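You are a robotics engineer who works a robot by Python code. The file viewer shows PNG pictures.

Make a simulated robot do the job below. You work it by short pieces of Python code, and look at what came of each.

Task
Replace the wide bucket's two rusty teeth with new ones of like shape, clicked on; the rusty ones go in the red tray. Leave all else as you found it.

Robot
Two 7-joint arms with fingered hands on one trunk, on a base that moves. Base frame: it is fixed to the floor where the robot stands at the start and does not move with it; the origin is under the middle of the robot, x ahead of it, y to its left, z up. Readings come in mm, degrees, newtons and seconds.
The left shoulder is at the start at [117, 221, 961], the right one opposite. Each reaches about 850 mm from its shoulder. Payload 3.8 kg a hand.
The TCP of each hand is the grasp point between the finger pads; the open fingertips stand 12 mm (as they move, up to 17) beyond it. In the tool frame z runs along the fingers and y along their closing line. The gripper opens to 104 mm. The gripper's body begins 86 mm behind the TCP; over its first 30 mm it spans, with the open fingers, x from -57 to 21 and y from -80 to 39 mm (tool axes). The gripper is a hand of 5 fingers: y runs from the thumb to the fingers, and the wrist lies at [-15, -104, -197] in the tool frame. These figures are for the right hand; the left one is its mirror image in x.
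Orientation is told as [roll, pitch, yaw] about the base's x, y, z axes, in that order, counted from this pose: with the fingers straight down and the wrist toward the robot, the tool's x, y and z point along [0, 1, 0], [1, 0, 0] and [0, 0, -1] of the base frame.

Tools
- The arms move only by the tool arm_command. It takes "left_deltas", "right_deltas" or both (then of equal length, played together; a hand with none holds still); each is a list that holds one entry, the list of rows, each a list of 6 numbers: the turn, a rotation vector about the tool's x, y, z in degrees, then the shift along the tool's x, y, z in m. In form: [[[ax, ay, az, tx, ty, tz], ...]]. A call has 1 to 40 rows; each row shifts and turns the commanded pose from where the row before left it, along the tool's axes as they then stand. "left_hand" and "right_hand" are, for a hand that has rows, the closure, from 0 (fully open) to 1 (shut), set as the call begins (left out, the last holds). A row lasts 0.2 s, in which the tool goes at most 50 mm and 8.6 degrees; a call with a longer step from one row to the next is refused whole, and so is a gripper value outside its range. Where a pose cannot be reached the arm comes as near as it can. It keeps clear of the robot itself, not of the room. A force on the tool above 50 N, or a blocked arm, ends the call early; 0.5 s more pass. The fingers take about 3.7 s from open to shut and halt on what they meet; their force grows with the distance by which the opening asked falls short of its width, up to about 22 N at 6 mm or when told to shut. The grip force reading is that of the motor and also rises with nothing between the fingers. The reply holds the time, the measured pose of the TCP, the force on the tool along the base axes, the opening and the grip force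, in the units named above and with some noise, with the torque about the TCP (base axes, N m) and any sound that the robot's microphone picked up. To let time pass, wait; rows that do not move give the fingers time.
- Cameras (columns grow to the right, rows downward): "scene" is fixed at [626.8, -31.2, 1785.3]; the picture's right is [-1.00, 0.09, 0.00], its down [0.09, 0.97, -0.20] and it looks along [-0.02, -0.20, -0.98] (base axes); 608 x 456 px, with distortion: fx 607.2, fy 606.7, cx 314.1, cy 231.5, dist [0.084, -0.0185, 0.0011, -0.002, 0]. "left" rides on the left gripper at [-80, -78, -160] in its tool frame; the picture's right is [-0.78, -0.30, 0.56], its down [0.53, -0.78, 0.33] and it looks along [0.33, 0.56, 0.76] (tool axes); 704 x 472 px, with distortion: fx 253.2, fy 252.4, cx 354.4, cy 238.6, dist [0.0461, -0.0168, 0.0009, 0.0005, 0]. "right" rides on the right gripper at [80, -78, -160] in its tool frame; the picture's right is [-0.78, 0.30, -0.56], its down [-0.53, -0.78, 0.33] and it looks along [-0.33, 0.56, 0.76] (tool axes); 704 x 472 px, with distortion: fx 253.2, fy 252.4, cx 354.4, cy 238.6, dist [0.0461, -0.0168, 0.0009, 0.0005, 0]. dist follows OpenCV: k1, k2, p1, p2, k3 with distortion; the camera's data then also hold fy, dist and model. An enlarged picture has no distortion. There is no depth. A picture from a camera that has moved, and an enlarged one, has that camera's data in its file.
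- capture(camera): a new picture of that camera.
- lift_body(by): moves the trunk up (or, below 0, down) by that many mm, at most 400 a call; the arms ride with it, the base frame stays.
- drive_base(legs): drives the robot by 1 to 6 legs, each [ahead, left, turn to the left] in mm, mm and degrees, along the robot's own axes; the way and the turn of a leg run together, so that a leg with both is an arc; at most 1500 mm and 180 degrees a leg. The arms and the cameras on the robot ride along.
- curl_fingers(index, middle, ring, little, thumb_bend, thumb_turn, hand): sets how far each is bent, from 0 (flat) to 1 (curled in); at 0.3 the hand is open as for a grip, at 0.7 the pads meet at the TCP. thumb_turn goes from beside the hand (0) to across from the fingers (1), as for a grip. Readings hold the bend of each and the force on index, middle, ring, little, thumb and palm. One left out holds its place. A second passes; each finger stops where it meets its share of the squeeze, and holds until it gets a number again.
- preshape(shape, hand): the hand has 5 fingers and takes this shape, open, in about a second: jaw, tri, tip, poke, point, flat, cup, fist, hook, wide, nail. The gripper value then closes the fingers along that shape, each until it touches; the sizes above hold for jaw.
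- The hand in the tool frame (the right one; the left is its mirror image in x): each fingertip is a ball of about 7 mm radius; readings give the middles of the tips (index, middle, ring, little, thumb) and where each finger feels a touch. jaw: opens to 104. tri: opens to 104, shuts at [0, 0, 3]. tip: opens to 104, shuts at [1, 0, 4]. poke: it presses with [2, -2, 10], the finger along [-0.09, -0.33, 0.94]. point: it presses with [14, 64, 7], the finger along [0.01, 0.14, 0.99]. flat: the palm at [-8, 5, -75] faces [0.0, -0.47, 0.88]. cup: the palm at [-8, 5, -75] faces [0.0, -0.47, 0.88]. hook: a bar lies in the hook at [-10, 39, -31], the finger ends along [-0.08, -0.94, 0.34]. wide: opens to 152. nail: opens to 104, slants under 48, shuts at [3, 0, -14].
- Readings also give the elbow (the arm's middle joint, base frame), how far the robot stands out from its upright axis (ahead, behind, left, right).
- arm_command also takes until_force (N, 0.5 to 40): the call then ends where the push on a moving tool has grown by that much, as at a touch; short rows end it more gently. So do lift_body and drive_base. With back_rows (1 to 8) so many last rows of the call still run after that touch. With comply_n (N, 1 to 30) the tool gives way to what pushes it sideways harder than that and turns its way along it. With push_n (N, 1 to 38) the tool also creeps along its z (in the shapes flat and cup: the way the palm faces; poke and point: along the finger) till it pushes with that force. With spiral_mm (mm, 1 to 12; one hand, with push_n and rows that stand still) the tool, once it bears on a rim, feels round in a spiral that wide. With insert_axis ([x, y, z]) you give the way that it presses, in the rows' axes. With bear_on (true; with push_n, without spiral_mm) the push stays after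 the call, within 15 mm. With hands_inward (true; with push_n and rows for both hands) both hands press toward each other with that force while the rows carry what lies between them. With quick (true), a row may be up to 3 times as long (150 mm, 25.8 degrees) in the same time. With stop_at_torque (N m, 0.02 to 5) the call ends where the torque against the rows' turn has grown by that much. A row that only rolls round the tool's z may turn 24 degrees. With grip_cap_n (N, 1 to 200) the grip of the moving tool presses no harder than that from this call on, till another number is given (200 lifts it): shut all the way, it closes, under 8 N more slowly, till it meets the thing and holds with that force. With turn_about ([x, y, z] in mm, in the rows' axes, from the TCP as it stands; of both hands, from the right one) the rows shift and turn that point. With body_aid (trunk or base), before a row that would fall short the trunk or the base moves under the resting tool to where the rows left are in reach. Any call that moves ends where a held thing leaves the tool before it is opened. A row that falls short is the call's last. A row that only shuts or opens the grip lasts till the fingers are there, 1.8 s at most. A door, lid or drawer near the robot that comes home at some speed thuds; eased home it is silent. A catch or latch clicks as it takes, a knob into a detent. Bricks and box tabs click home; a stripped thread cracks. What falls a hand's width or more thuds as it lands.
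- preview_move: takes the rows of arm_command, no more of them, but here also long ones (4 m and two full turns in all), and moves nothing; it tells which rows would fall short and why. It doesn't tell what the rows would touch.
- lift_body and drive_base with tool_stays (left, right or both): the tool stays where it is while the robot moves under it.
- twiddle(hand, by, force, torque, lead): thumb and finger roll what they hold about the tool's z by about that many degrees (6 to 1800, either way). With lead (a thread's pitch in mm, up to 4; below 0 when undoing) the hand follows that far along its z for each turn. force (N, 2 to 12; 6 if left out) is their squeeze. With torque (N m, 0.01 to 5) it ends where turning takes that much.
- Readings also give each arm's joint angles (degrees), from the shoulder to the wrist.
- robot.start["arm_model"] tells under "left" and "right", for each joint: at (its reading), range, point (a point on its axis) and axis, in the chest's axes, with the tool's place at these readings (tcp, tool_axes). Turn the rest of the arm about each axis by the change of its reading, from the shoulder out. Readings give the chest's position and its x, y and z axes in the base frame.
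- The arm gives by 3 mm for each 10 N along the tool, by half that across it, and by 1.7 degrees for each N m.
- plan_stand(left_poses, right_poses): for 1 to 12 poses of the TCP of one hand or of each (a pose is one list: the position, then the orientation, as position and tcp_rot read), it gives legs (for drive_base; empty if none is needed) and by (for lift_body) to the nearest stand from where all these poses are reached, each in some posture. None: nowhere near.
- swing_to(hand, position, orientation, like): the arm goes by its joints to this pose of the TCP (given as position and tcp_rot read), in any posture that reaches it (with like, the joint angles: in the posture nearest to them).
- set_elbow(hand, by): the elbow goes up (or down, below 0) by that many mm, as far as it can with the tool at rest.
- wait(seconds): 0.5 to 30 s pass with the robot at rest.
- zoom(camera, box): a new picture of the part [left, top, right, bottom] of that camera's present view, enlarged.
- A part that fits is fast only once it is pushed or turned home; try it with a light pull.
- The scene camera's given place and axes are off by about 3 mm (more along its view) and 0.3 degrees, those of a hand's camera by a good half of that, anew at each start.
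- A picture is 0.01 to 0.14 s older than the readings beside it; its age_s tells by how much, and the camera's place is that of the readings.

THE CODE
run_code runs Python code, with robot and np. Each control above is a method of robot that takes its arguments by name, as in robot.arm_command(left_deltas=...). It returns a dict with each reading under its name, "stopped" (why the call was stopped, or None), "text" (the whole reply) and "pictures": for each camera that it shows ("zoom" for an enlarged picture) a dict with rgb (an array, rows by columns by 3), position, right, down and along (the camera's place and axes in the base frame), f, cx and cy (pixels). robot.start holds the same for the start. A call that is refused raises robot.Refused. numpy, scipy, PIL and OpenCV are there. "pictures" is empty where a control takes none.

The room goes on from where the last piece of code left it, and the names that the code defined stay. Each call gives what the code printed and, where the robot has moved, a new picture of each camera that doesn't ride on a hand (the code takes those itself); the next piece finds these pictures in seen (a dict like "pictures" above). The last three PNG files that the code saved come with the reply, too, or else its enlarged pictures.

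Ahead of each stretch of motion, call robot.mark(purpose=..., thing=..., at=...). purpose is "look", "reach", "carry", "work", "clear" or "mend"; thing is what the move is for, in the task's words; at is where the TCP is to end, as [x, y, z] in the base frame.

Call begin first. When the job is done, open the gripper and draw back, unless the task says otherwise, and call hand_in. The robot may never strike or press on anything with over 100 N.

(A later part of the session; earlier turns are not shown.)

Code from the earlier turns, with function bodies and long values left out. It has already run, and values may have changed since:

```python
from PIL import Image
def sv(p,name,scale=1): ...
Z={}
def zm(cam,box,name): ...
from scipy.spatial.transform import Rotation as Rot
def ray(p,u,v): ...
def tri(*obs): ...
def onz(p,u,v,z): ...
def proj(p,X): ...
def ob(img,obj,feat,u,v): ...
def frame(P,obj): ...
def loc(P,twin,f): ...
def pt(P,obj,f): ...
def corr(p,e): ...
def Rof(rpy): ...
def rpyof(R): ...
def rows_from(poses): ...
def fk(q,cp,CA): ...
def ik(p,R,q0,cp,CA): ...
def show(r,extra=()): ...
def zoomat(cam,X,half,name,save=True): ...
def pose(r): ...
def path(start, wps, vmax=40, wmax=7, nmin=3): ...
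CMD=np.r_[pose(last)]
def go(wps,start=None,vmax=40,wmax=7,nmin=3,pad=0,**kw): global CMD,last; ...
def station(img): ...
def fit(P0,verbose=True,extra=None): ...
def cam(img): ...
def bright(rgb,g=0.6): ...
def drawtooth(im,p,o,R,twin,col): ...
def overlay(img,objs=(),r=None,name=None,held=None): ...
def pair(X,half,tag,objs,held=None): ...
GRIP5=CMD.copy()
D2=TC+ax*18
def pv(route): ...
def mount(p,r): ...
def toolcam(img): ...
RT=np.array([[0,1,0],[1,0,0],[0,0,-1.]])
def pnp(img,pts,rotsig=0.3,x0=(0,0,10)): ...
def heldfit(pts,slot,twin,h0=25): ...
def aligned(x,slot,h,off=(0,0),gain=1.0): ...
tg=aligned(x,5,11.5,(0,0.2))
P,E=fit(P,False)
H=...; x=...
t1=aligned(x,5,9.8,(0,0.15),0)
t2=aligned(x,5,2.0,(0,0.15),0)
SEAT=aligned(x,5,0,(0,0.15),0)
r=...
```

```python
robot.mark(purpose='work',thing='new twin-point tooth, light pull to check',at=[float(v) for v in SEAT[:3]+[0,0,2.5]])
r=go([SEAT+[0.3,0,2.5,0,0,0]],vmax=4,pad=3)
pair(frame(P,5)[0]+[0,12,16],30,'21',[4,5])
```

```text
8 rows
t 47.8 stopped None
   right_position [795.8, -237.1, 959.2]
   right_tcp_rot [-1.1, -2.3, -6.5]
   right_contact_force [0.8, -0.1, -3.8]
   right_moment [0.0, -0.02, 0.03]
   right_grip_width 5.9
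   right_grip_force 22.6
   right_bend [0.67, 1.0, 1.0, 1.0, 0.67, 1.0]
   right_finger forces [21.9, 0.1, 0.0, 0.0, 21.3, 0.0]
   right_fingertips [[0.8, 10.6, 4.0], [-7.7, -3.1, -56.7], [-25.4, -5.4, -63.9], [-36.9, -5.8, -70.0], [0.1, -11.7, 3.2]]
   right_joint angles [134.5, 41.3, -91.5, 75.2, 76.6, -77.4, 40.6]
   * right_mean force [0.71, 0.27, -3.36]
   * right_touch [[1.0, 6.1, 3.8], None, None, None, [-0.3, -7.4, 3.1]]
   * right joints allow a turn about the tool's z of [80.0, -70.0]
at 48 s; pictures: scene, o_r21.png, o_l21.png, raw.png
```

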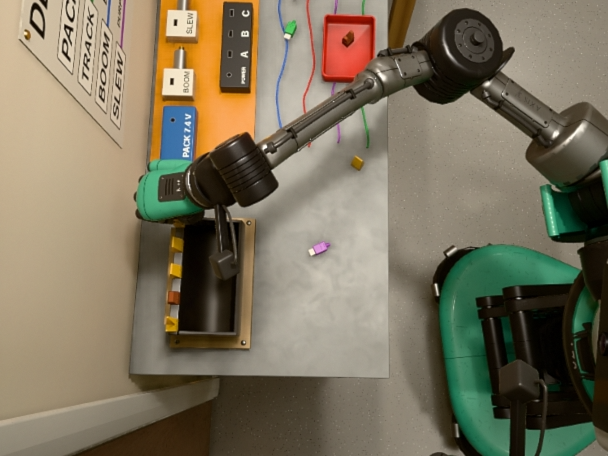

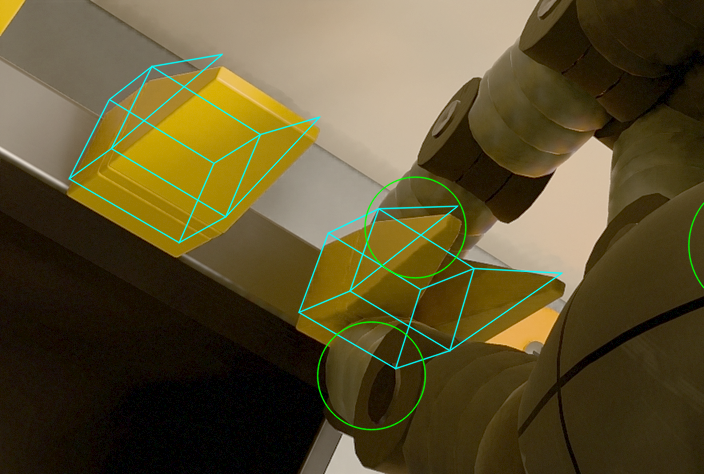

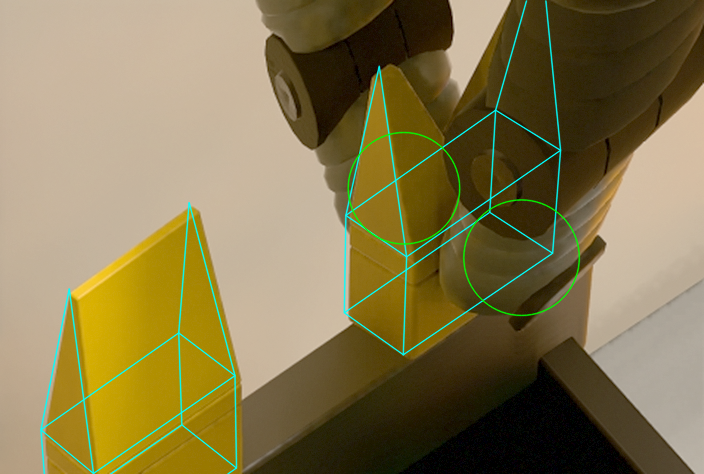

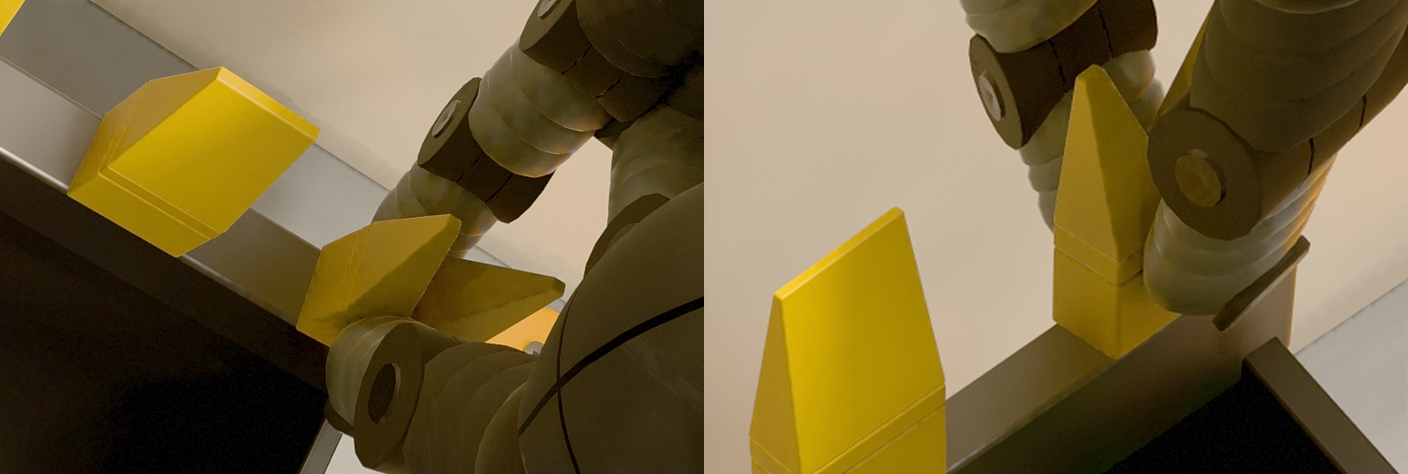

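```python
robot.mark(purpose='clear',thing='new twin-point tooth',at=[float(v) for v in SEAT[:3]])
r=go([SEAT+[0.3,0,0,0,0,0]],nmin=2,pad=1,right_hand=0.70)
o2,R2=frame(P,2)
G2=np.r_[GRIP5[:3]+R2@np.array([-0.5,108.4,0.4]),0,0,-6.5];print(G2,o2)
robot.mark(purpose='reach',thing='rusty chisel tooth',at=[float(v) for v in G2[:3]])
r=go([[796.3,-237.3,985,-1,-2,-6.5],[799,-215,1003,0,-1,-6.5],[806.5,-152,1003,0,0,-6.5],G2+[0,0,28,0,0,0],G2],vmax=20)
pair(o2+[0,-10,16],34,'22',[1,2,3])
```

```text
3 rows
t 48.9 stopped None
   right_position [795.9, -237.2, 959.0]
   right_tcp_rot [-1.0, -2.4, -6.4]
   right_contact_force [-0.8, 0.4, 0.9]
   right_moment [0.0, 0.04, 0.0]
   right_grip_width 30.0
   right_grip_force 0.0
   right_bend [0.58, 0.97, 0.98, 1.0, 0.58, 1.0]
   right_finger forces [0.0, 0.1, 0.0, 0.0, 0.1, 0.0]
   right_fingertips [[0.3, 21.7, 4.4], [-8.4, -2.4, -53.2], [-25.0, -7.4, -59.7], [-36.6, -6.8, -66.9], [-0.6, -23.0, 3.1]]
   right_joint angles [134.3, 41.3, -91.4, 75.1, 76.5, -77.3, 40.6]
   * right joints allow a turn about the tool's z of [80.0, -70.0]
[ 809.10031927 -130.15403766  956.3           0.            0.
   -6.5       ] [ 809.42632951 -128.91965698  947.34078737]
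12 rows
t 51.7 stopped None
   right_position [809.6, -129.3, 957.0]
   right_tcp_rot [0.1, -0.3, -6.5]
   right_contact_force [0.2, 0.9, -0.3]
   right_moment [0.01, -0.02, 0.02]
   right_grip_width 31.7
   right_grip_force 0.1
   right_bend [0.57, 0.93, 0.95, 0.96, 0.59, 1.0]
   right_finger forces [0.0, 0.0, 0.0, 0.0, 0.0, 0.0]
   right_fingertips [[0.6, 23.0, 4.2], [-8.7, -4.1, -47.1], [-25.2, -7.8, -56.0], [-35.7, -8.0, -61.3], [-1.2, -23.9, 3.3]]
   right_joint angles [134.1, 25.4, -91.8, 65.3, 77.8, -79.2, 47.0]
   * right joints allow a turn about the tool's z of [60.0, -70.0]
at 52 s; pictures: scene, o_r22.png, o_l22.png, raw.png
```

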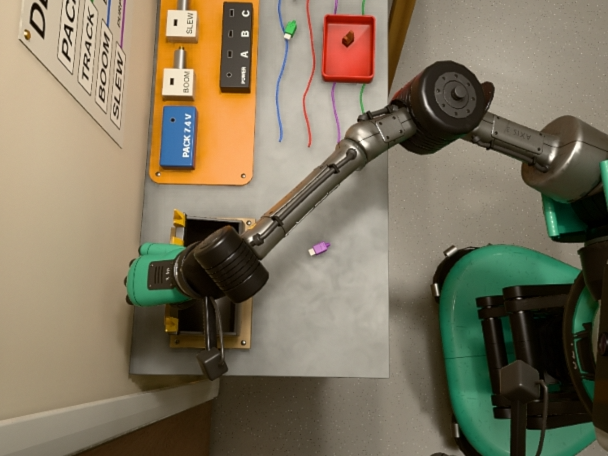

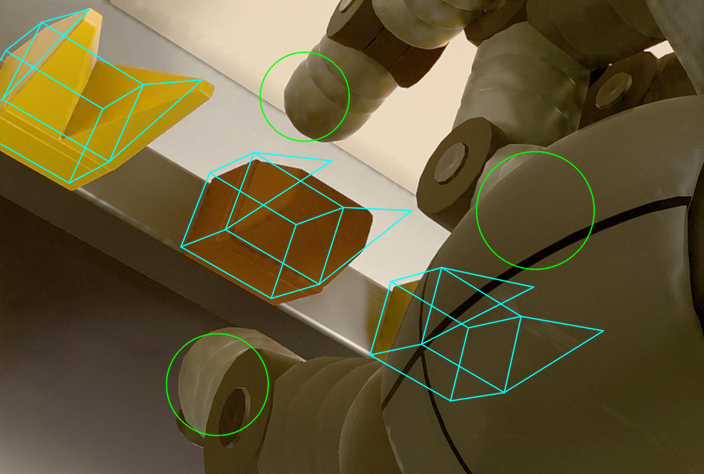

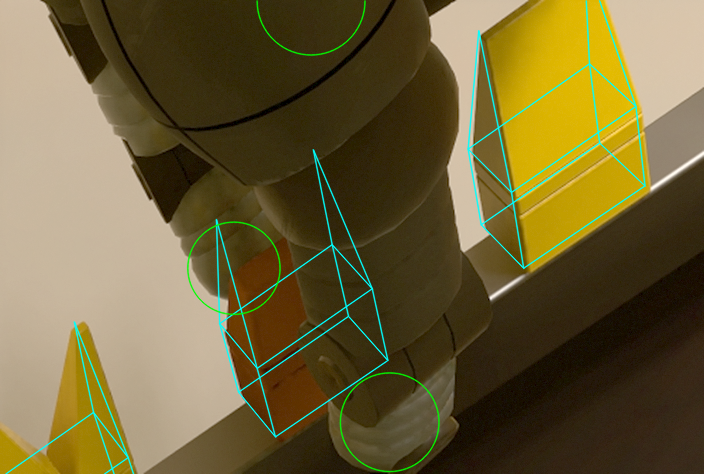

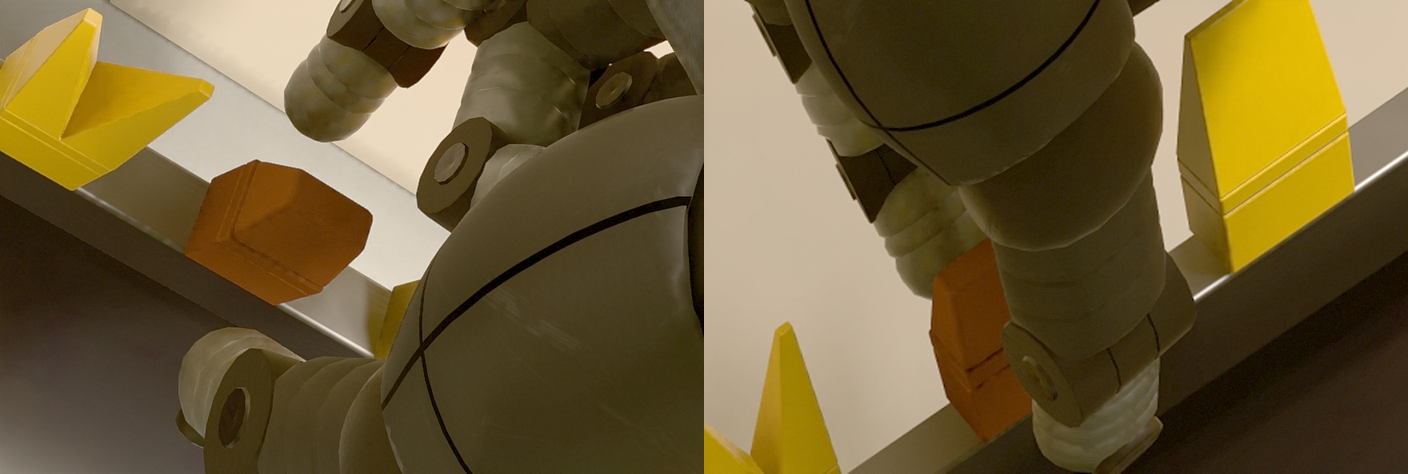

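```python
x=pnp('r22',[(False,0,'FL',184,254),(False,0,'FR',275,305),(False,0,'BL',213,179),(True,36,'FR',73,191),(True,36,'tipL',95,16),(True,36,'tipR',208,89),(False,-36,'FL',374,359)])
d=np.clip(x[:3]-[2.3,-2.2,7.8],-2,2);print(d)
go([CMD+np.r_[Rof(CMD[3:])@d,0,0,0]],nmin=2,pad=2,right_hand=1.0)
GRIP2=CMD.copy()
pair(o2+[0,-10,16],34,'23',[1,2,3])
```

```text
r22 pos [ 1.94 -1.23 10.22] rot [ 0.16  0.09 -0.09] sd [0.36 0.37 0.81 0.25 0.2  0.21] rms 0.51
[-0.35695371  0.97262672  2.        ]
4 rows
t 53.0 stopped None
   right_position [810.8, -130.8, 955.5]
   right_tcp_rot [0.1, -0.3, -6.5]
   right_contact_force [1.1, -0.2, 1.1]
   right_moment [-0.01, 0.0, 0.03]
   right_grip_width 9.1
   right_grip_force 12.0
   right_bend [0.66, 0.93, 0.95, 0.96, 0.64, 1.0]
   right_finger forces [1.7, 0.1, 0.0, 0.0, 0.6, 0.0]
   right_fingertips [[1.5, 9.7, 4.9], [-8.7, -4.1, -47.1], [-25.2, -7.8, -56.0], [-35.7, -8.0, -61.3], [0.3, -15.4, 3.1]]
   right_joint angles [133.8, 25.4, -91.9, 65.2, 77.7, -79.0, 46.9]
   * right_mean force [-0.29, -0.09, 0.12]
   * right_touch [[1.2, 5.0, 5.3], None, None, None, [0.0, -8.7, 2.7]]
   * right joints allow a turn about the tool's z of [60.0, -70.0]
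at 53 s; pictures: scene, o_r23.png, o_l23.png, raw.png
```

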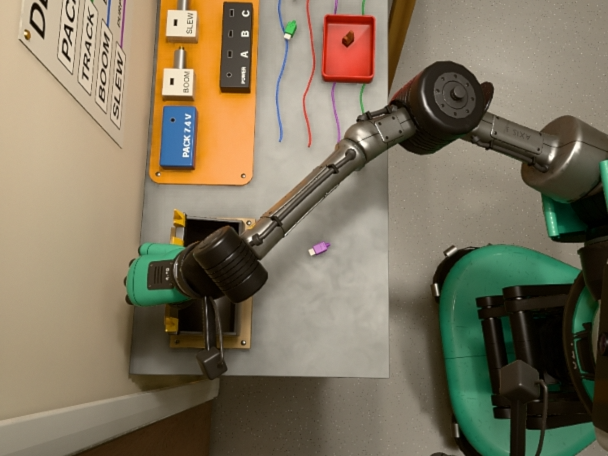

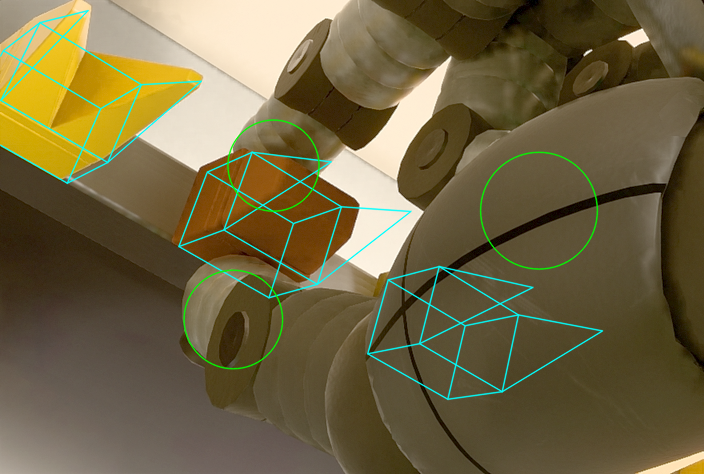

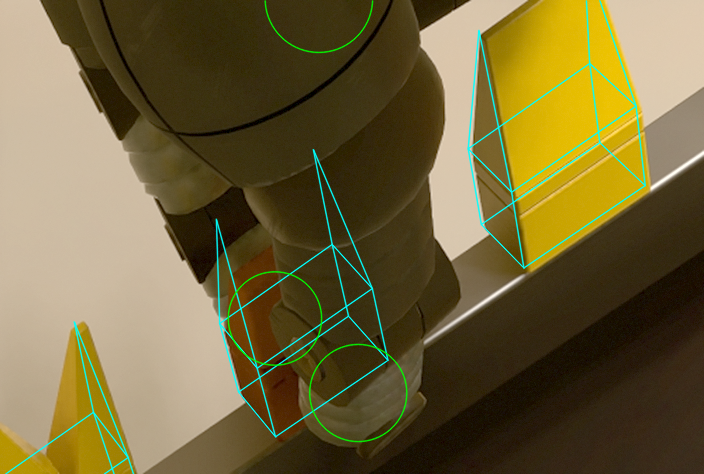

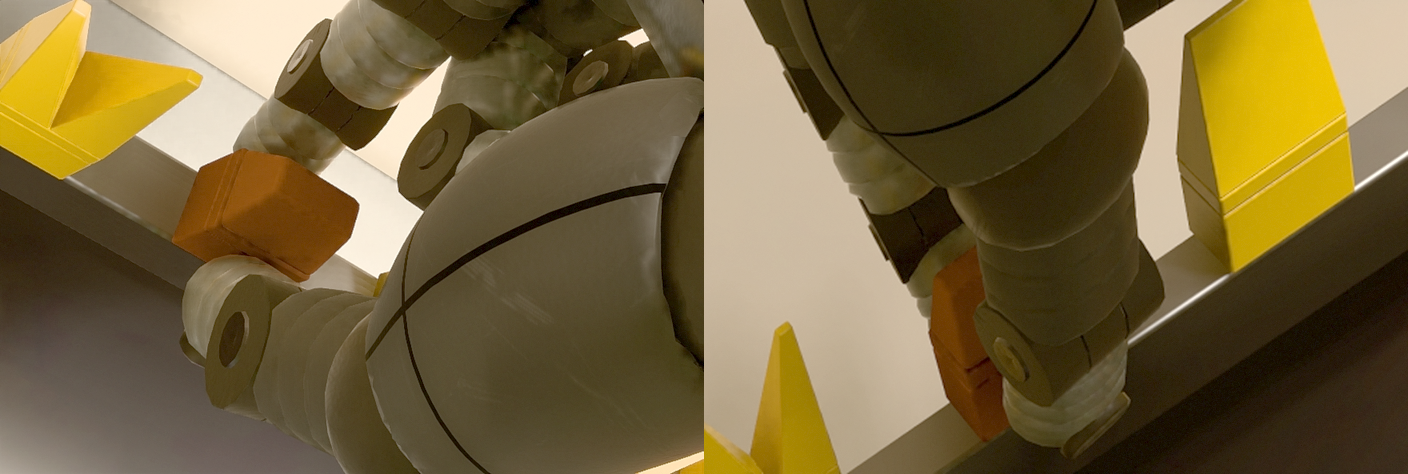

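```python
r=robot.wait(seconds=0.5);last=r;show(r)
if min(r['right_finger forces'][0],r['right_finger forces'][4])>14:
    robot.mark(purpose='work',thing='rusty chisel tooth',at=[float(v) for v in CMD[:3]+[0,0,28]])
    go([CMD+[-0.3,0,28,0,0,0]],vmax=4.5)
pair(o2+[0,-5,20],38,'24',[1,2,3])
```

```text
t 53.5 stopped None
   right_position [809.3, -129.9, 955.4]
   right_tcp_rot [0.1, -0.3, -6.5]
   right_contact_force [-0.4, 1.0, -0.2]
   right_moment [-0.03, -0.01, -0.02]
   right_grip_width 9.4
   right_grip_force 21.6
   right_bend [0.69, 0.95, 0.97, 0.99, 0.65, 1.0]
   right_finger forces [20.4, 0.0, 0.0, 0.0, 20.1, 0.1]
   right_fingertips [[2.0, 8.6, 3.8], [-8.9, -2.8, -51.2], [-24.8, -7.1, -59.2], [-36.6, -7.7, -64.6], [0.0, -12.6, 1.9]]
   right_joint angles [133.8, 25.4, -91.9, 65.4, 77.7, -79.0, 47.1]
   * right_mean force [0.46, -0.22, 0.1]
   * right_touch [[2.0, 4.8, 3.1], None, None, None, [-0.2, -7.5, 2.0]]
9 rows
t 55.9 stopped None
   right_position [810.9, -129.8, 983.7]
   right_tcp_rot [0.1, -0.3, -6.5]
   right_contact_force [-0.3, 0.0, -0.7]
   right_moment [0.02, 0.01, 0.03]
   right_grip_width 8.2
   right_grip_force 22.2
   right_bend [0.69, 1.0, 1.0, 1.0, 0.65, 1.0]
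   right_finger forces [20.5, 0.0, 0.0, 0.0, 20.4, 0.1]
   right_fingertips [[0.6, 8.0, 3.3], [-8.9, -2.0, -58.0], [-24.7, -6.1, -64.5], [-36.9, -5.5, -70.4], [0.0, -12.6, 1.9]]
   right_joint angles [135.5, 23.2, -90.2, 60.8, 78.6, -81.3, 44.1]
   * right_touch [[0.9, 5.7, 3.6], None, None, None, [0.6, -7.9, 2.6]]
   * right joints allow a turn about the tool's z of [50.0, -60.0]
   * heard pop
at 56 s; pictures: scene, o_r24.png, o_l24.png, raw.png
```

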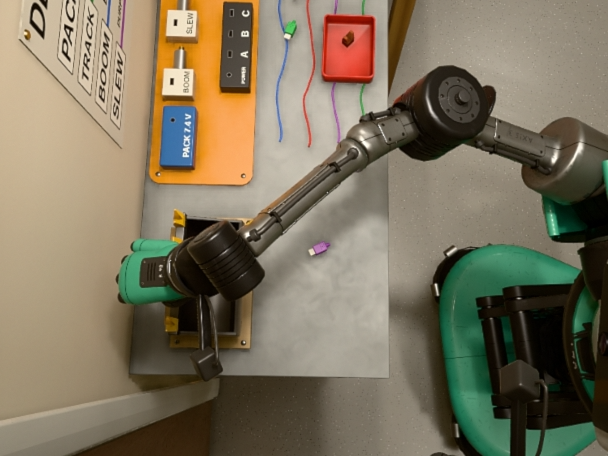

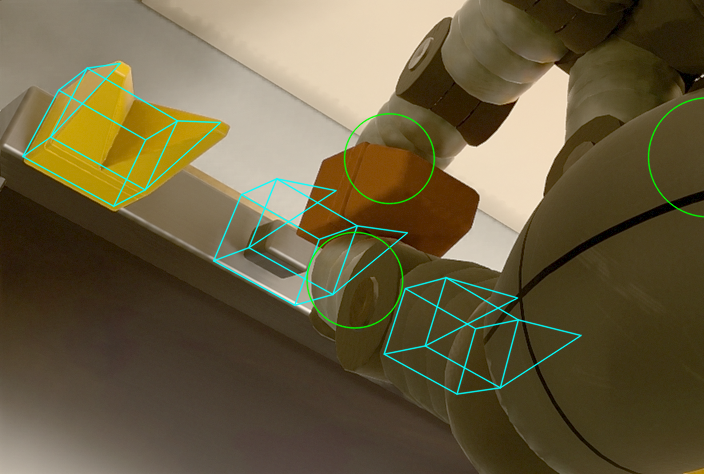

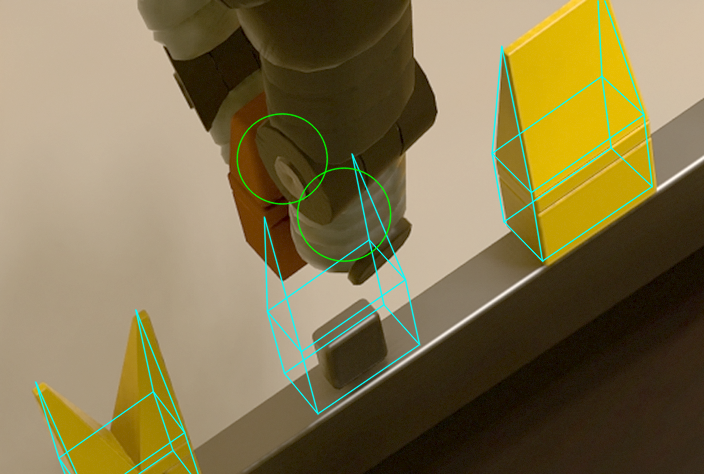

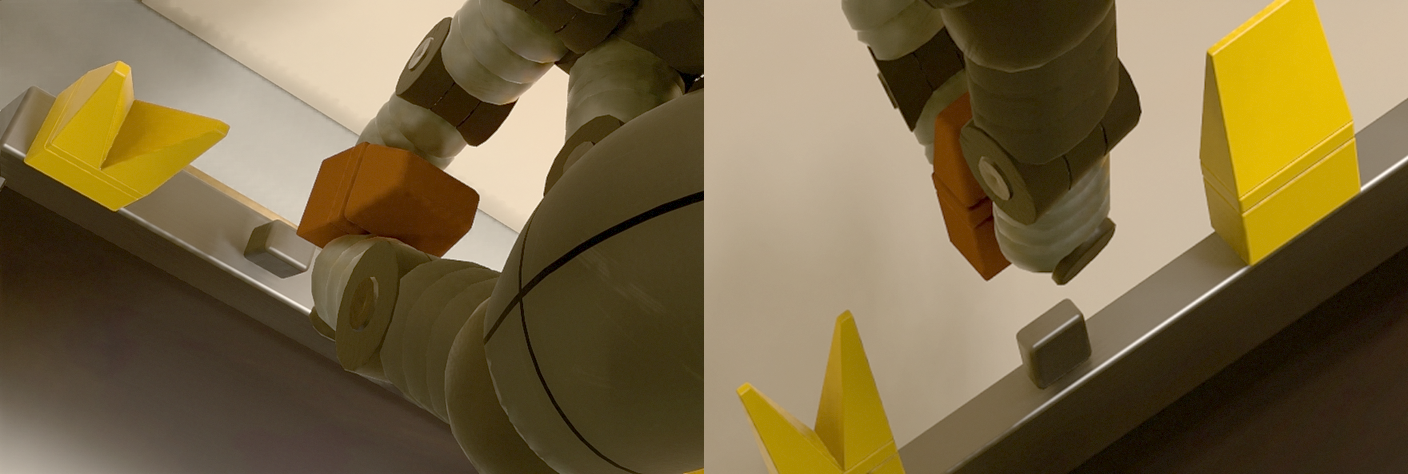

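```python
zm('scene',[315,5,385,90],'ztray2')
oc=frame(P,'c')[0];yc=P['cyaw'];print(oc,yc)
w=[[800,-131,1002,0,0,-6.5],[740,-200,1008,0,0,0],[580,-440,950,0,0,22],[D2[0]+3,D2[1]+5,905,0,0,30],[D2[0],D2[1],872,0,0,30]]
t=pv(w+[[D2[0],D2[1],856,0,0,30],[D2[0],D2[1],905,0,0,30],[oc[0],oc[1],900,0,0,yc],[oc[0],oc[1],854,0,0,yc],[oc[0],oc[1],900,0,0,yc],[680,-230,990,0,0,15],[809.6,-129.5,1000,0,0,-6.5],[809.6,-129.5,956,0,0,-6.5]]);print(t)
if t.startswith('every'):
    robot.mark(purpose='carry',thing='rusty chisel tooth to the red tray',at=[float(D2[0]),float(D2[1]),856])
    r=go(w)
    if r['stopped'] is None: go([[D2[0],D2[1],855.3,0,0,30]],vmax=5,until_force=3)
    sv(robot.capture(camera='right')['pictures']['right'],'r.png',1.5)
    zoomat('right',oc+[0,0,15],30,'r25c',False);overlay('r25c',['c']);Image.fromarray(bright(Z['r25c']['rgb'],.6)).save('a.png')
```

```text
ztray2 (454, 608, 3) {'position': array([ 626.8,  -31.2, 1785.3]), 'right': array([-0.9955,  0.0946,  0.    ]), 'down': array([ 0.0926,  0.9747, -0.2032]), 'along': array([-0.0192, -0.2023, -0.9791]), 'f': 3303.5, 'cx': 109.1, 'cy': 1221.3, 'age_s': 0.094}
[ 529.43951619 -328.25021847  842.63821286] 47.596955664344115
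every row is in reach
17 rows
t 59.7 stopped None
   right_position [526.9, -506.8, 873.3]
   right_tcp_rot [0.0, 0.2, 30.2]
   right_contact_force [0.4, 0.2, -1.4]
   right_moment [0.0, 0.03, 0.0]
   right_grip_width 8.2
   right_grip_force 21.8
   right_bend [0.69, 1.0, 1.0, 1.0, 0.65, 1.0]
   right_finger forces [19.9, 0.0, 0.0, 0.1, 20.0, 0.0]
   right_fingertips [[2.0, 9.2, 4.3], [-8.2, -2.5, -59.2], [-24.5, -3.7, -65.0], [-37.2, -4.5, -70.7], [-1.5, -12.7, 1.2]]
   right_joint angles [134.1, 104.9, -88.5, 99.4, 109.0, -82.4, -33.3]
   * right_touch [[1.8, 4.6, 3.9], None, None, None, [0.1, -7.8, 1.7]]
   * right joints allow a turn about the tool's z of [110.0, -70.0]
7 rows
t 61.3 stopped None
   right_position [526.6, -507.4, 855.3]
   right_tcp_rot [0.0, 0.2, 30.2]
   right_contact_force [-0.5, -0.2, -0.1]
   right_moment [-0.01, -0.02, 0.01]
   right_grip_width 8.2
   right_grip_force 21.7
   right_bend [0.69, 1.0, 1.0, 1.0, 0.65, 1.0]
   right_finger forces [20.1, 0.0, 0.0, 0.0, 20.1, 0.0]
   right_fingertips [[2.0, 9.2, 4.3], [-8.2, -2.5, -59.2], [-24.5, -3.7, -65.0], [-37.2, -4.5, -70.7], [-1.5, -12.7, 1.2]]
   right_joint angles [132.7, 106.1, -90.1, 100.3, 109.1, -79.9, -34.5]
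   * right_touch [[2.1, 5.4, 3.8], None, None, None, [-0.2, -8.5, 1.8]]
   * right joints allow a turn about the tool's z of [110.0, -70.0]
at 61 s; pictures: scene, r.png, o_r25c.png, a.png
```

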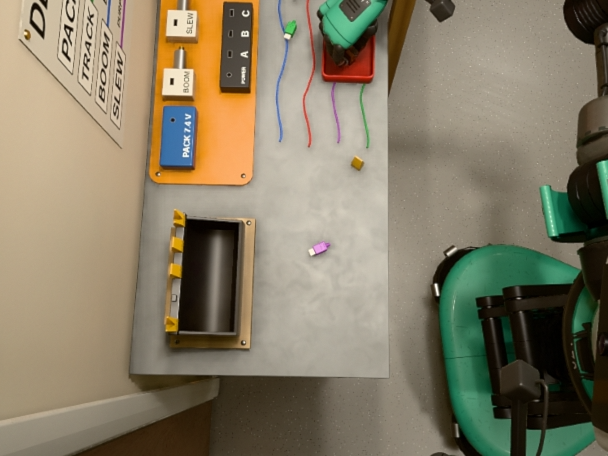

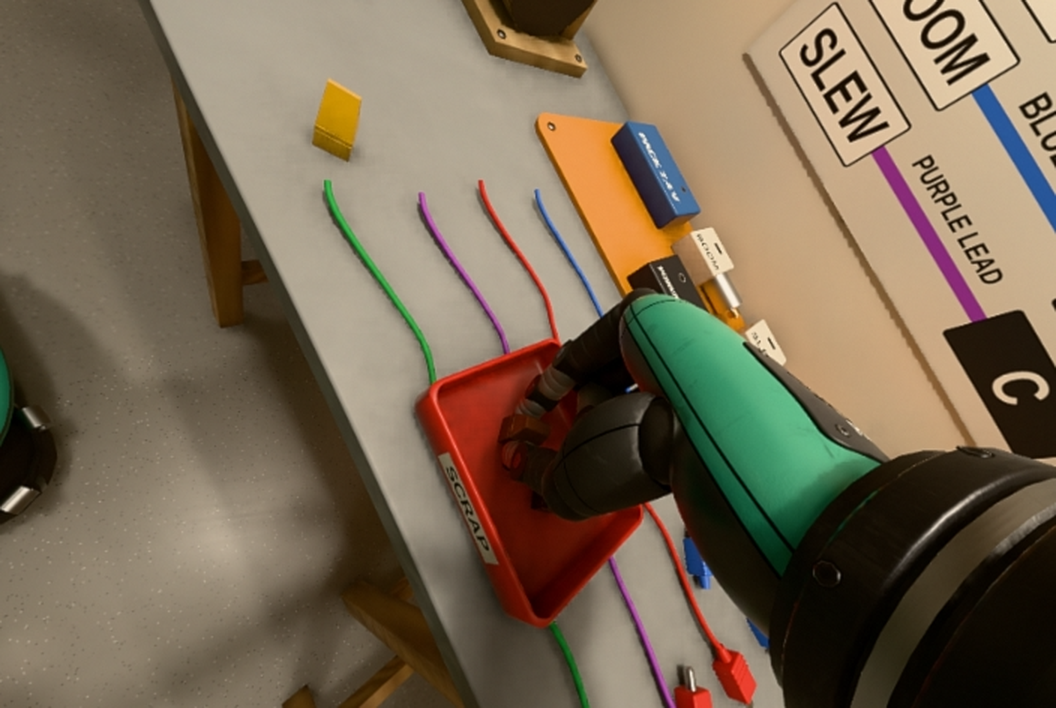

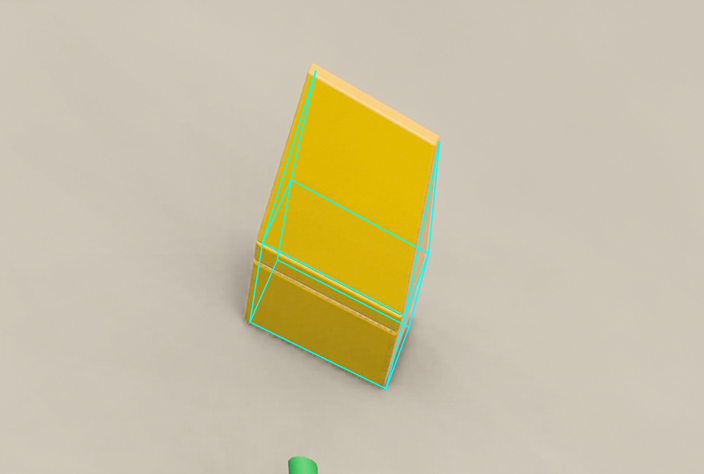

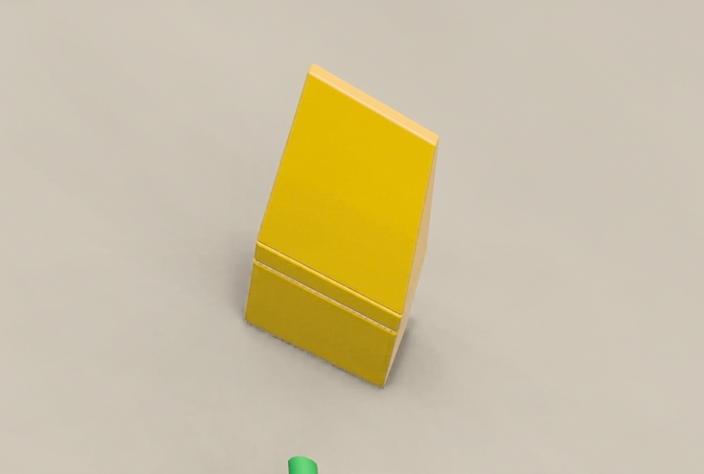

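```python
for a in [('r25c','c','FL',245,320),('r25c','c','FR',383,388),('r25c','c','tipL',311,68),('r25c','c','tipR',437,141),('r25c','c','sFL',257,241),('r25c','c','sFR',402,316)]: ob(*a)
P,E=fit(P,False);oc=frame(P,'c')[0];yc=P['cyaw'];print(oc,yc)
robot.mark(purpose='clear',thing='rusty chisel tooth in the red tray',at=[float(D2[0]),float(D2[1]),856])
r=go([CMD+[0,0,0.5,0,0,0]],nmin=2,pad=1,right_hand=0.72)
tgt=oc+Rof([0,0,yc])@np.array([-0.8,1.0,0])
robot.mark(purpose='reach',thing='new chisel tooth',at=[float(tgt[0]),float(tgt[1]),855])
r=go([[D2[0],D2[1],885,0,0,30],[527,-475,905,0,0,34],[528.5,-360,905,0,0,46],[tgt[0],tgt[1],888,0,0,yc]],vmax=30)
r=go([[tgt[0],tgt[1],856,0,0,yc]],vmax=12)
zoomat('right',oc+[0,0,16],30,'r26c',False);overlay('r26c',['c'],last);Image.fromarray(bright(Z['r26c']['rgb'],.6)).save('a.png')
```

```text
[ 529.36189498 -328.34075385  842.65262546] 47.578004226168346
3 rows
t 63.2 stopped None
   right_position [526.8, -507.3, 855.6]
   right_tcp_rot [0.0, 0.2, 30.2]
   right_contact_force [0.2, -1.2, -0.2]
   right_moment [0.01, 0.02, 0.01]
   right_grip_width 31.1
   right_grip_force 0.2
   right_bend [0.58, 0.93, 0.95, 0.96, 0.57, 1.0]
   right_finger forces [0.1, 0.0, 0.1, 0.1, 0.0, 0.0]
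   right_fingertips [[0.9, 22.1, 3.7], [-8.0, -4.0, -47.6], [-25.5, -6.9, -56.1], [-36.4, -7.8, -62.5], [-0.2, -22.5, 2.0]]
   right_joint angles [132.8, 106.1, -90.0, 100.3, 109.1, -79.9, -34.5]
   * right joints allow a turn about the tool's z of [110.0, -70.0]
11 rows
t 65.8 stopped None
   right_position [530.7, -326.8, 890.2]
   right_tcp_rot [0.1, 0.0, 47.3]
   right_contact_force [0.2, 0.9, -0.1]
   right_moment [0.0, 0.02, -0.01]
   right_grip_width 31.1
   right_grip_force 0.1
   right_bend [0.58, 0.93, 0.95, 0.96, 0.57, 1.0]
   right_finger forces [0.1, 0.0, 0.0, 0.0, 0.0, 0.0]
   right_fingertips [[0.9, 22.1, 3.7], [-8.0, -4.4, -46.9], [-25.5, -6.9, -56.1], [-36.0, -8.1, -62.0], [-0.2, -22.5, 2.0]]
   right_joint angles [128.6, 96.9, -82.4, 120.0, 114.3, -76.9, -21.5]
   * right joints allow a turn about the tool's z of [100.0, -150.0]
6 rows
t 67.2 stopped None
   right_position [531.4, -326.7, 857.7]
   right_tcp_rot [0.2, 0.0, 47.3]
   right_contact_force [-0.4, -0.2, 0.4]
   right_moment [0.0, -0.03, 0.01]
   right_grip_width 31.1
   right_grip_force 0.0
   right_bend [0.58, 0.93, 0.95, 0.96, 0.57, 1.0]
   right_finger forces [0.0, 0.0, 0.0, 0.0, 0.0, 0.0]
   right_fingertips [[0.9, 22.1, 3.7], [-8.0, -4.4, -46.9], [-25.5, -6.9, -56.1], [-36.0, -8.1, -62.0], [-0.2, -22.5, 2.0]]
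   right_joint angles [125.4, 99.2, -84.7, 122.1, 112.7, -72.2, -23.7]
   * right joints allow a turn about the tool's z of [180.0, -160.0]
at 67 s; pictures: scene, o_r26c.png, a.png
```

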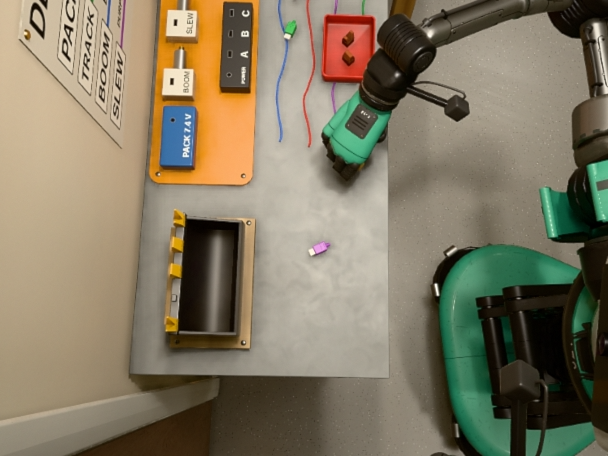

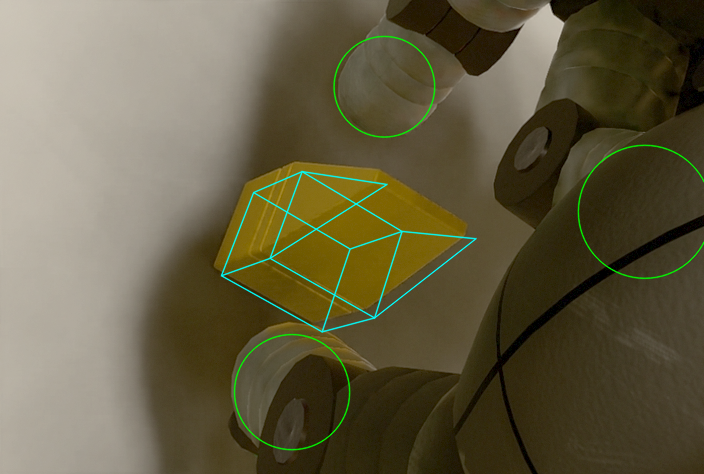

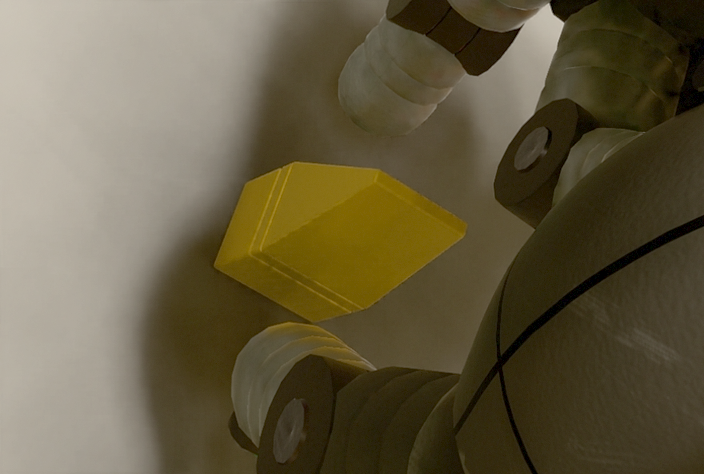

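```python
pts=[(False,0,'FL',214,266),(False,0,'FR',313,323),(False,0,'BL',246,183),(False,0,'sBL',295,161),(False,0,'tipL',378,175),(False,0,'tipR',465,229),(False,0,'sFR',366,309),(False,0,'sFL',261,250)]
x=pnp('r26c',pts)
for a in pts: ob('r26c','c',*a[2:])
P,E=fit(P,False);c=cam('r26c');t=toolcam('r26c')
Mc=np.stack([c['right'],c['down'],c['along']],1);Mt=np.stack([t['right'],t['down'],t['along']],1)
xb=t['position']+Mt@Mc.T@(frame(P,'c')[0]-c['position']);print(xb)
```

```text
r26c pos [ 2.22 -2.59 14.72] rot [ 0.   -0.07  0.05] sd [0.46 0.43 0.96 0.23 0.23 0.26] rms 0.48
[ 2.05442541 -2.43321387 15.06161372]
at 67 s; pictures: none, as the robot has not moved
```

```python
d=Rof(CMD[3:])@np.array([0.2,0,2.7])
r=go([CMD+np.r_[d,0,0,0]],nmin=2,pad=4,right_hand=1.0)
if r['stopped'] is None and r['right_grip_width']>4 and min(r['right_finger forces'][0],r['right_finger forces'][4])>10:
    robot.mark(purpose='carry',thing='new chisel tooth to the bare peg',at=[810,-130,970])
    go([CMD+[0,0,45,0,0,0]],vmax=18)
zoomat('right',np.array(last['right_position'])+[0,0,4],24,'r27c',False)
Image.fromarray(bright(Z['r27c']['rgb'],.6)).save('a.png')
```

```text
6 rows
t 68.9 stopped None
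   right_position [531.6, -326.8, 854.1]
   right_tcp_rot [0.1, -0.1, 47.3]
   right_contact_force [-0.3, 0.5, 0.3]
   right_moment [0.03, -0.01, 0.01]
   right_grip_width 8.5
   right_grip_force 22.1
   right_bend [0.69, 0.96, 0.98, 0.99, 0.65, 1.0]
   right_finger forces [19.2, 0.1, 0.0, 0.1, 19.2, 0.0]
   right_fingertips [[2.1, 7.7, 4.1], [-8.4, -3.5, -52.1], [-24.4, -7.7, -59.9], [-35.6, -7.1, -66.2], [-2.1, -13.1, 2.7]]
   right_joint angles [125.1, 99.5, -85.0, 122.4, 112.5, -71.7, -23.9]
   * right_mean force [0.28, 0.13, 0.12]
   * right_touch [[1.1, 3.0, 4.7], None, None, None, [-1.0, -8.0, 1.8]]
   * right joints allow a turn about the tool's z of [180.0, -160.0]
6 rows
t 70.5 stopped None
   right_position [531.4, -327.4, 900.2]
   right_tcp_rot [0.1, -0.1, 47.3]
   right_contact_force [0.3, -0.1, -0.1]
   right_moment [-0.03, 0.02, -0.02]
   right_grip_width 6.4
   right_grip_force 21.8
   right_bend [0.68, 1.0, 1.0, 1.0, 0.64, 1.0]
   right_finger forces [19.9, 0.1, 0.1, 0.0, 19.9, 0.0]
   right_fingertips [[1.2, 8.0, 3.1], [-8.2, -2.0, -59.5], [-24.5, -4.3, -64.9], [-36.8, -6.6, -69.8], [0.7, -12.6, 1.9]]
   right_joint angles [127.3, 96.4, -79.5, 119.2, 115.1, -78.2, -21.1]
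   * right_touch [[0.8, 4.8, 4.3], None, None, None, [0.9, -8.2, 2.1]]
   * right joints allow a turn about the tool's z of [100.0, -120.0]
at 70 s; pictures: scene, a.png
```

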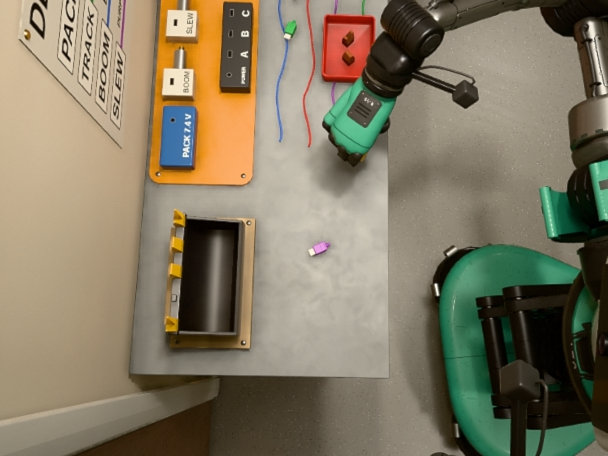

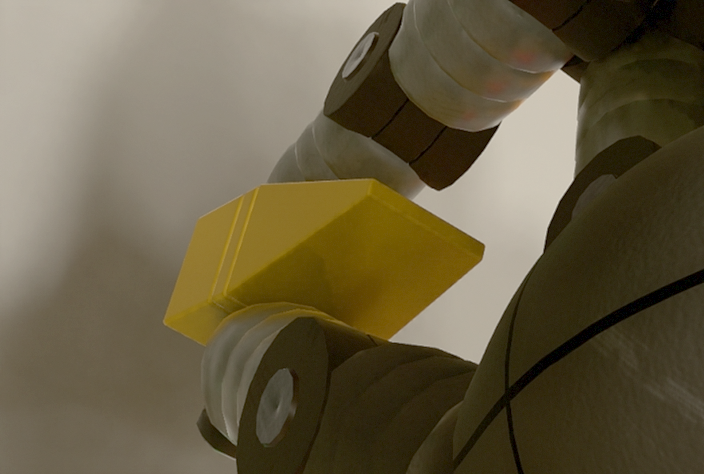

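```python
xh=pnp('r27c',[(False,0,'FL',163,322),(False,0,'BL',198,219),(False,0,'sBL',262,184),(False,0,'tipL',371,186),(False,0,'tipR',484,252),(False,0,'sFL',225,293),(False,0,'sFR',386,342)][:6],rotsig=10)
o2,R2=frame(P,2)
Rh=Rot.from_rotvec(np.radians(xh[3:]-[0,0,1.0])).as_matrix()@RT
Rg=R2@Rh.T
# commanded place of the first new tooth's foot when it was seated
foot5=SEAT[:3]+[0.4,0,0]+Rof(SEAT[3:])@np.array([2.9,-2.04,10.46])
foot2=foot5+R2@np.array([0,108,0])
tg=np.r_[foot2+[0,0,15]-Rg@xh[:3],rpyof(Rg)];print(tg)
if np.abs(tg[3:5]).max()<6 and abs(tg[5]+6.5)<10:
    go([[555,-310,930,0,0,42],[670,-205,990,0,0,16],[785,-133,1003,tg[3],tg[4],tg[5]+1],tg+[0,0,12,0,0,0],tg],vmax=34)
    zoomat('left',o2+[0,-8,22],36,'l28',False)
    zoomat('right',o2+[0,14,22],32,'r28',False)
    for n,k in zip('ab',['l28','r28']): Image.fromarray(bright(Z[k]['rgb'],.6)).save(n+'.png')
```

```text
r27c pos [ 2.4  -3.45 11.41] rot [ 3.55 -0.96 -0.79] sd [0.47 0.51 1.16 0.4  0.43 0.61] rms 0.36
[ 809.77347823 -130.19550018  973.24581396    1.01198438   -3.53154333
   -8.46167983]
15 rows
t 73.7 stopped None
   right_position [810.7, -130.5, 974.6]
   right_tcp_rot [1.1, -3.6, -8.4]
   right_contact_force [0.1, 0.6, 0.3]
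   right_moment [0.0, 0.01, 0.0]
   right_grip_width 6.4
   right_grip_force 21.8
   right_bend [0.68, 1.0, 1.0, 1.0, 0.64, 1.0]
   right_finger forces [19.8, 0.0, 0.1, 0.1, 19.8, 0.1]
   right_fingertips [[1.2, 8.0, 3.1], [-8.2, -2.0, -59.5], [-24.5, -4.3, -64.9], [-36.8, -6.6, -69.8], [0.7, -12.6, 1.9]]
   right_joint angles [134.0, 26.3, -89.3, 67.4, 73.9, -79.8, 50.2]
   * right_touch [[1.4, 5.2, 3.6], None, None, None, [0.8, -8.9, 2.6]]
   * right joints allow a turn about the tool's z of [60.0, -70.0]
at 74 s; pictures: scene, a.png, b.png
```

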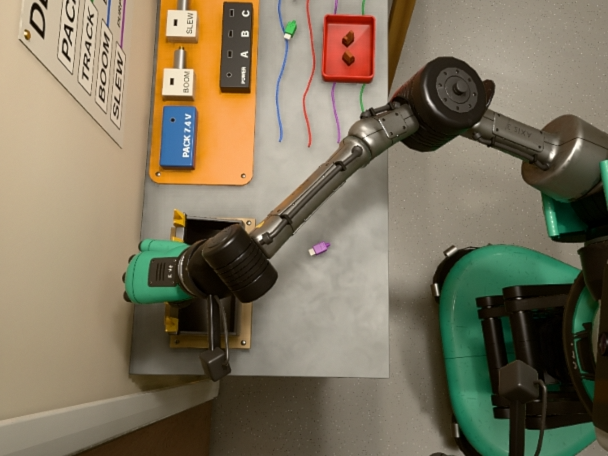

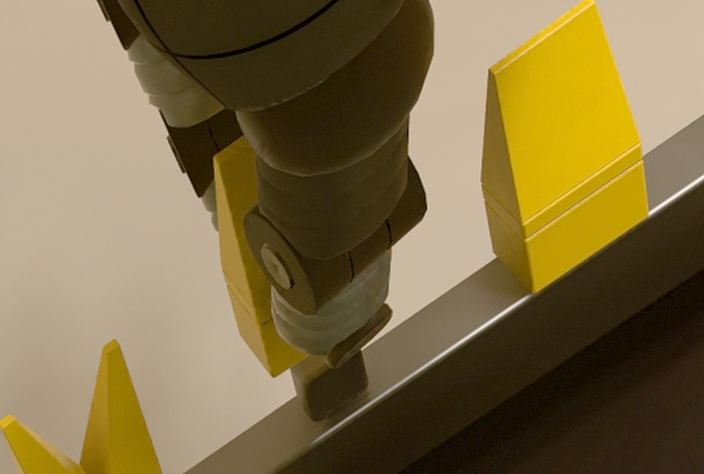

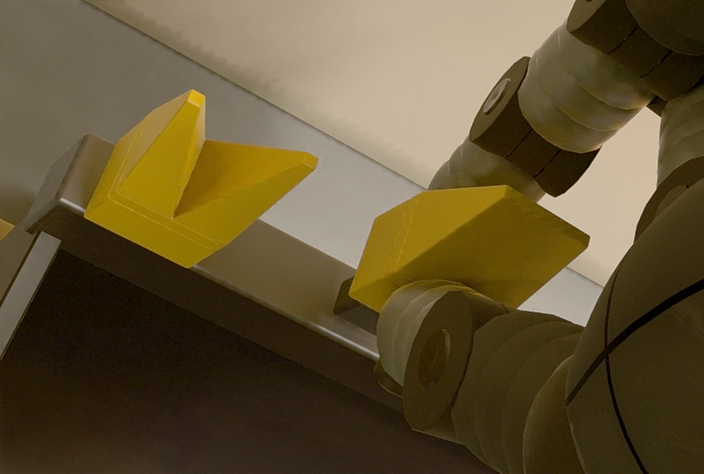

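```python
for a in [('r28',1,'FL',84,216),('r28',1,'FR',188,268),('r28',1,'tipL',196,97),('r28',1,'tipR',310,160),('r28',1,'BL',116,146),('r28',1,'sFL',117,192),('r28',1,'sFR',226,245),
 ('l28',3,'FL',533,294),('l28',3,'FR',649,216),('l28',3,'BL',493,253),('l28',3,'tipL',491,70),('l28',3,'sFL',523,223),('l28',3,'sFR',640,143),('l28',1,'tipR',111,344),('l28',1,'tipL',7,420)]: ob(*a)
P,E=fit(P,False)
x,H=heldfit([('l28','FL',274,378),('l28','BL',240,335),('l28','sBL',223,268),('l28','tipL',215,158),('r28','FL',348,294),('r28','BL',375,219),('r28','sBL',427,190),('r28','tipL',504,191),('r28','tipR',589,242)],2,False,15)
overlay('l28',[1,2,3],held=H);overlay('r28',[1,2],held=H)
```

```text
held in slot frame [ 0.47  0.49 14.78  0.29  0.93 -2.37] sd [0.32 0.18 0.36 0.39 0.49 0.93] res [-0.5  0.1  0.6 -0.1 -0.4 -1.1  0.4  0.7  0.2  0.2  0.6 -0.5 -2.1  0.9
  0.9 -0.5  0.  -0.1]
at 74 s; pictures: o_l28.png, o_r28.png
```

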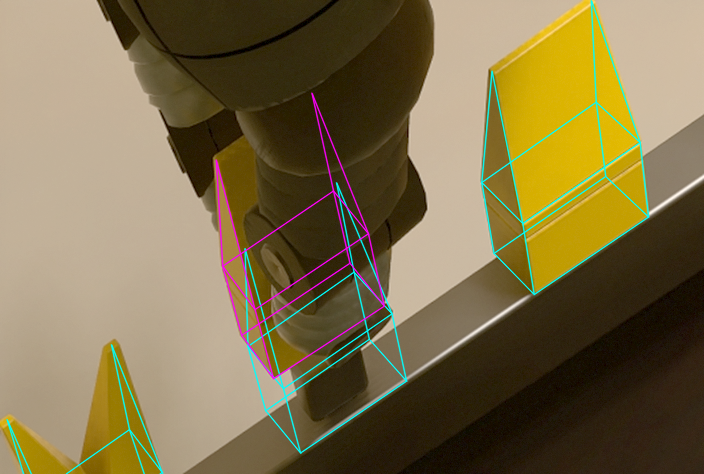

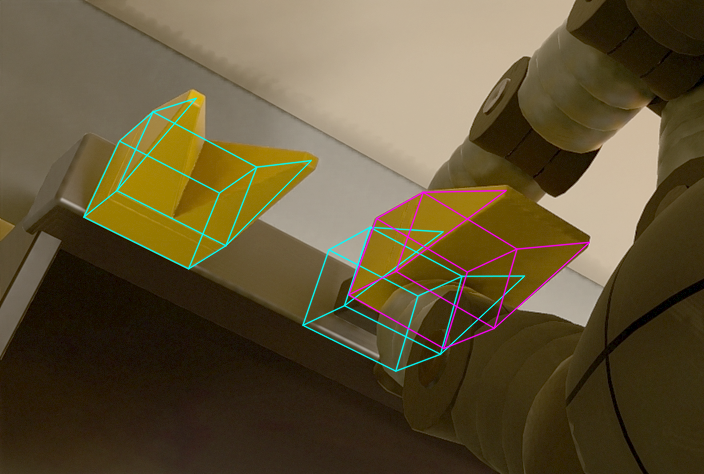

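```python
off=(0.3,0.1)
t1=aligned(x,2,10.5,off,.6);t2=aligned(x,2,2.0,off,.6);SEAT2=aligned(x,2,0,off,.6)
robot.mark(purpose='work',thing='new chisel tooth, pressed on its peg',at=[float(v) for v in SEAT2[:3]])
r=go([t1,t2],vmax=3.5,until_force=7)
if r['stopped'] is None and r['right_contact_force'][2]<4:
    r=go([SEAT2-[0,0,6,0,0,0]],vmax=2.5,until_force=16)
print(SEAT2,CMD)
pair(o2+[0,4,16],34,'29',[1,2,3])
```

```text
7 rows
t 75.7 stopped None
   right_position [809.6, -129.8, 962.2]
   right_tcp_rot [1.2, -3.9, -7.1]
   right_contact_force [-0.3, -0.4, -0.6]
   right_moment [0.02, -0.01, 0.0]
   right_grip_width 6.4
   right_grip_force 21.7
   right_bend [0.68, 1.0, 1.0, 1.0, 0.65, 1.0]
   right_finger forces [19.8, 0.0, 0.0, 0.1, 19.9, 0.0]
   right_fingertips [[1.2, 8.0, 3.1], [-8.2, -2.0, -59.5], [-24.4, -4.8, -66.3], [-36.8, -6.6, -69.8], [0.5, -12.6, 2.6]]
   right_joint angles [132.6, 27.9, -89.3, 70.1, 72.9, -78.2, 50.7]
   * right_touch [[1.0, 4.8, 4.6], None, None, None, [-0.4, -7.4, 2.8]]
   * right joints allow a turn about the tool's z of [60.0, -80.0]
6 rows
t 77.1 stopped None
   right_position [810.3, -128.7, 956.8]
   right_tcp_rot [1.1, -4.3, -7.3]
   right_contact_force [0.4, -0.9, 6.4]
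   right_moment [-0.02, 0.03, 0.02]
   right_grip_width 6.2
   right_grip_force 21.5
   right_bend [0.68, 1.0, 1.0, 1.0, 0.65, 1.0]
   right_finger forces [21.1, 0.1, 0.1, 0.0, 20.3, 0.1]
   right_fingertips [[0.9, 8.6, 4.1], [-8.2, -2.0, -59.5], [-24.4, -4.8, -66.3], [-36.8, -6.6, -69.8], [0.5, -12.6, 2.6]]
   right_joint angles [132.1, 28.3, -89.3, 70.9, 72.4, -77.8, 51.2]
   * right_touch [[1.1, 5.0, 3.7], None, None, None, [-0.2, -7.2, 3.2]]
   * right joints allow a turn about the tool's z of [60.0, -80.0]
   * heard snap
[ 8.09491582e+02 -1.30527686e+02  9.58466411e+02  8.49525462e-01
 -4.09355955e+00 -7.02770514e+00] [ 8.09491582e+02 -1.30527686e+02  9.52466411e+02  8.49525462e-01
 -4.09355955e+00 -7.02770514e+00]
at 77 s; pictures: scene, o_r29.png, o_l29.png, raw.png
```

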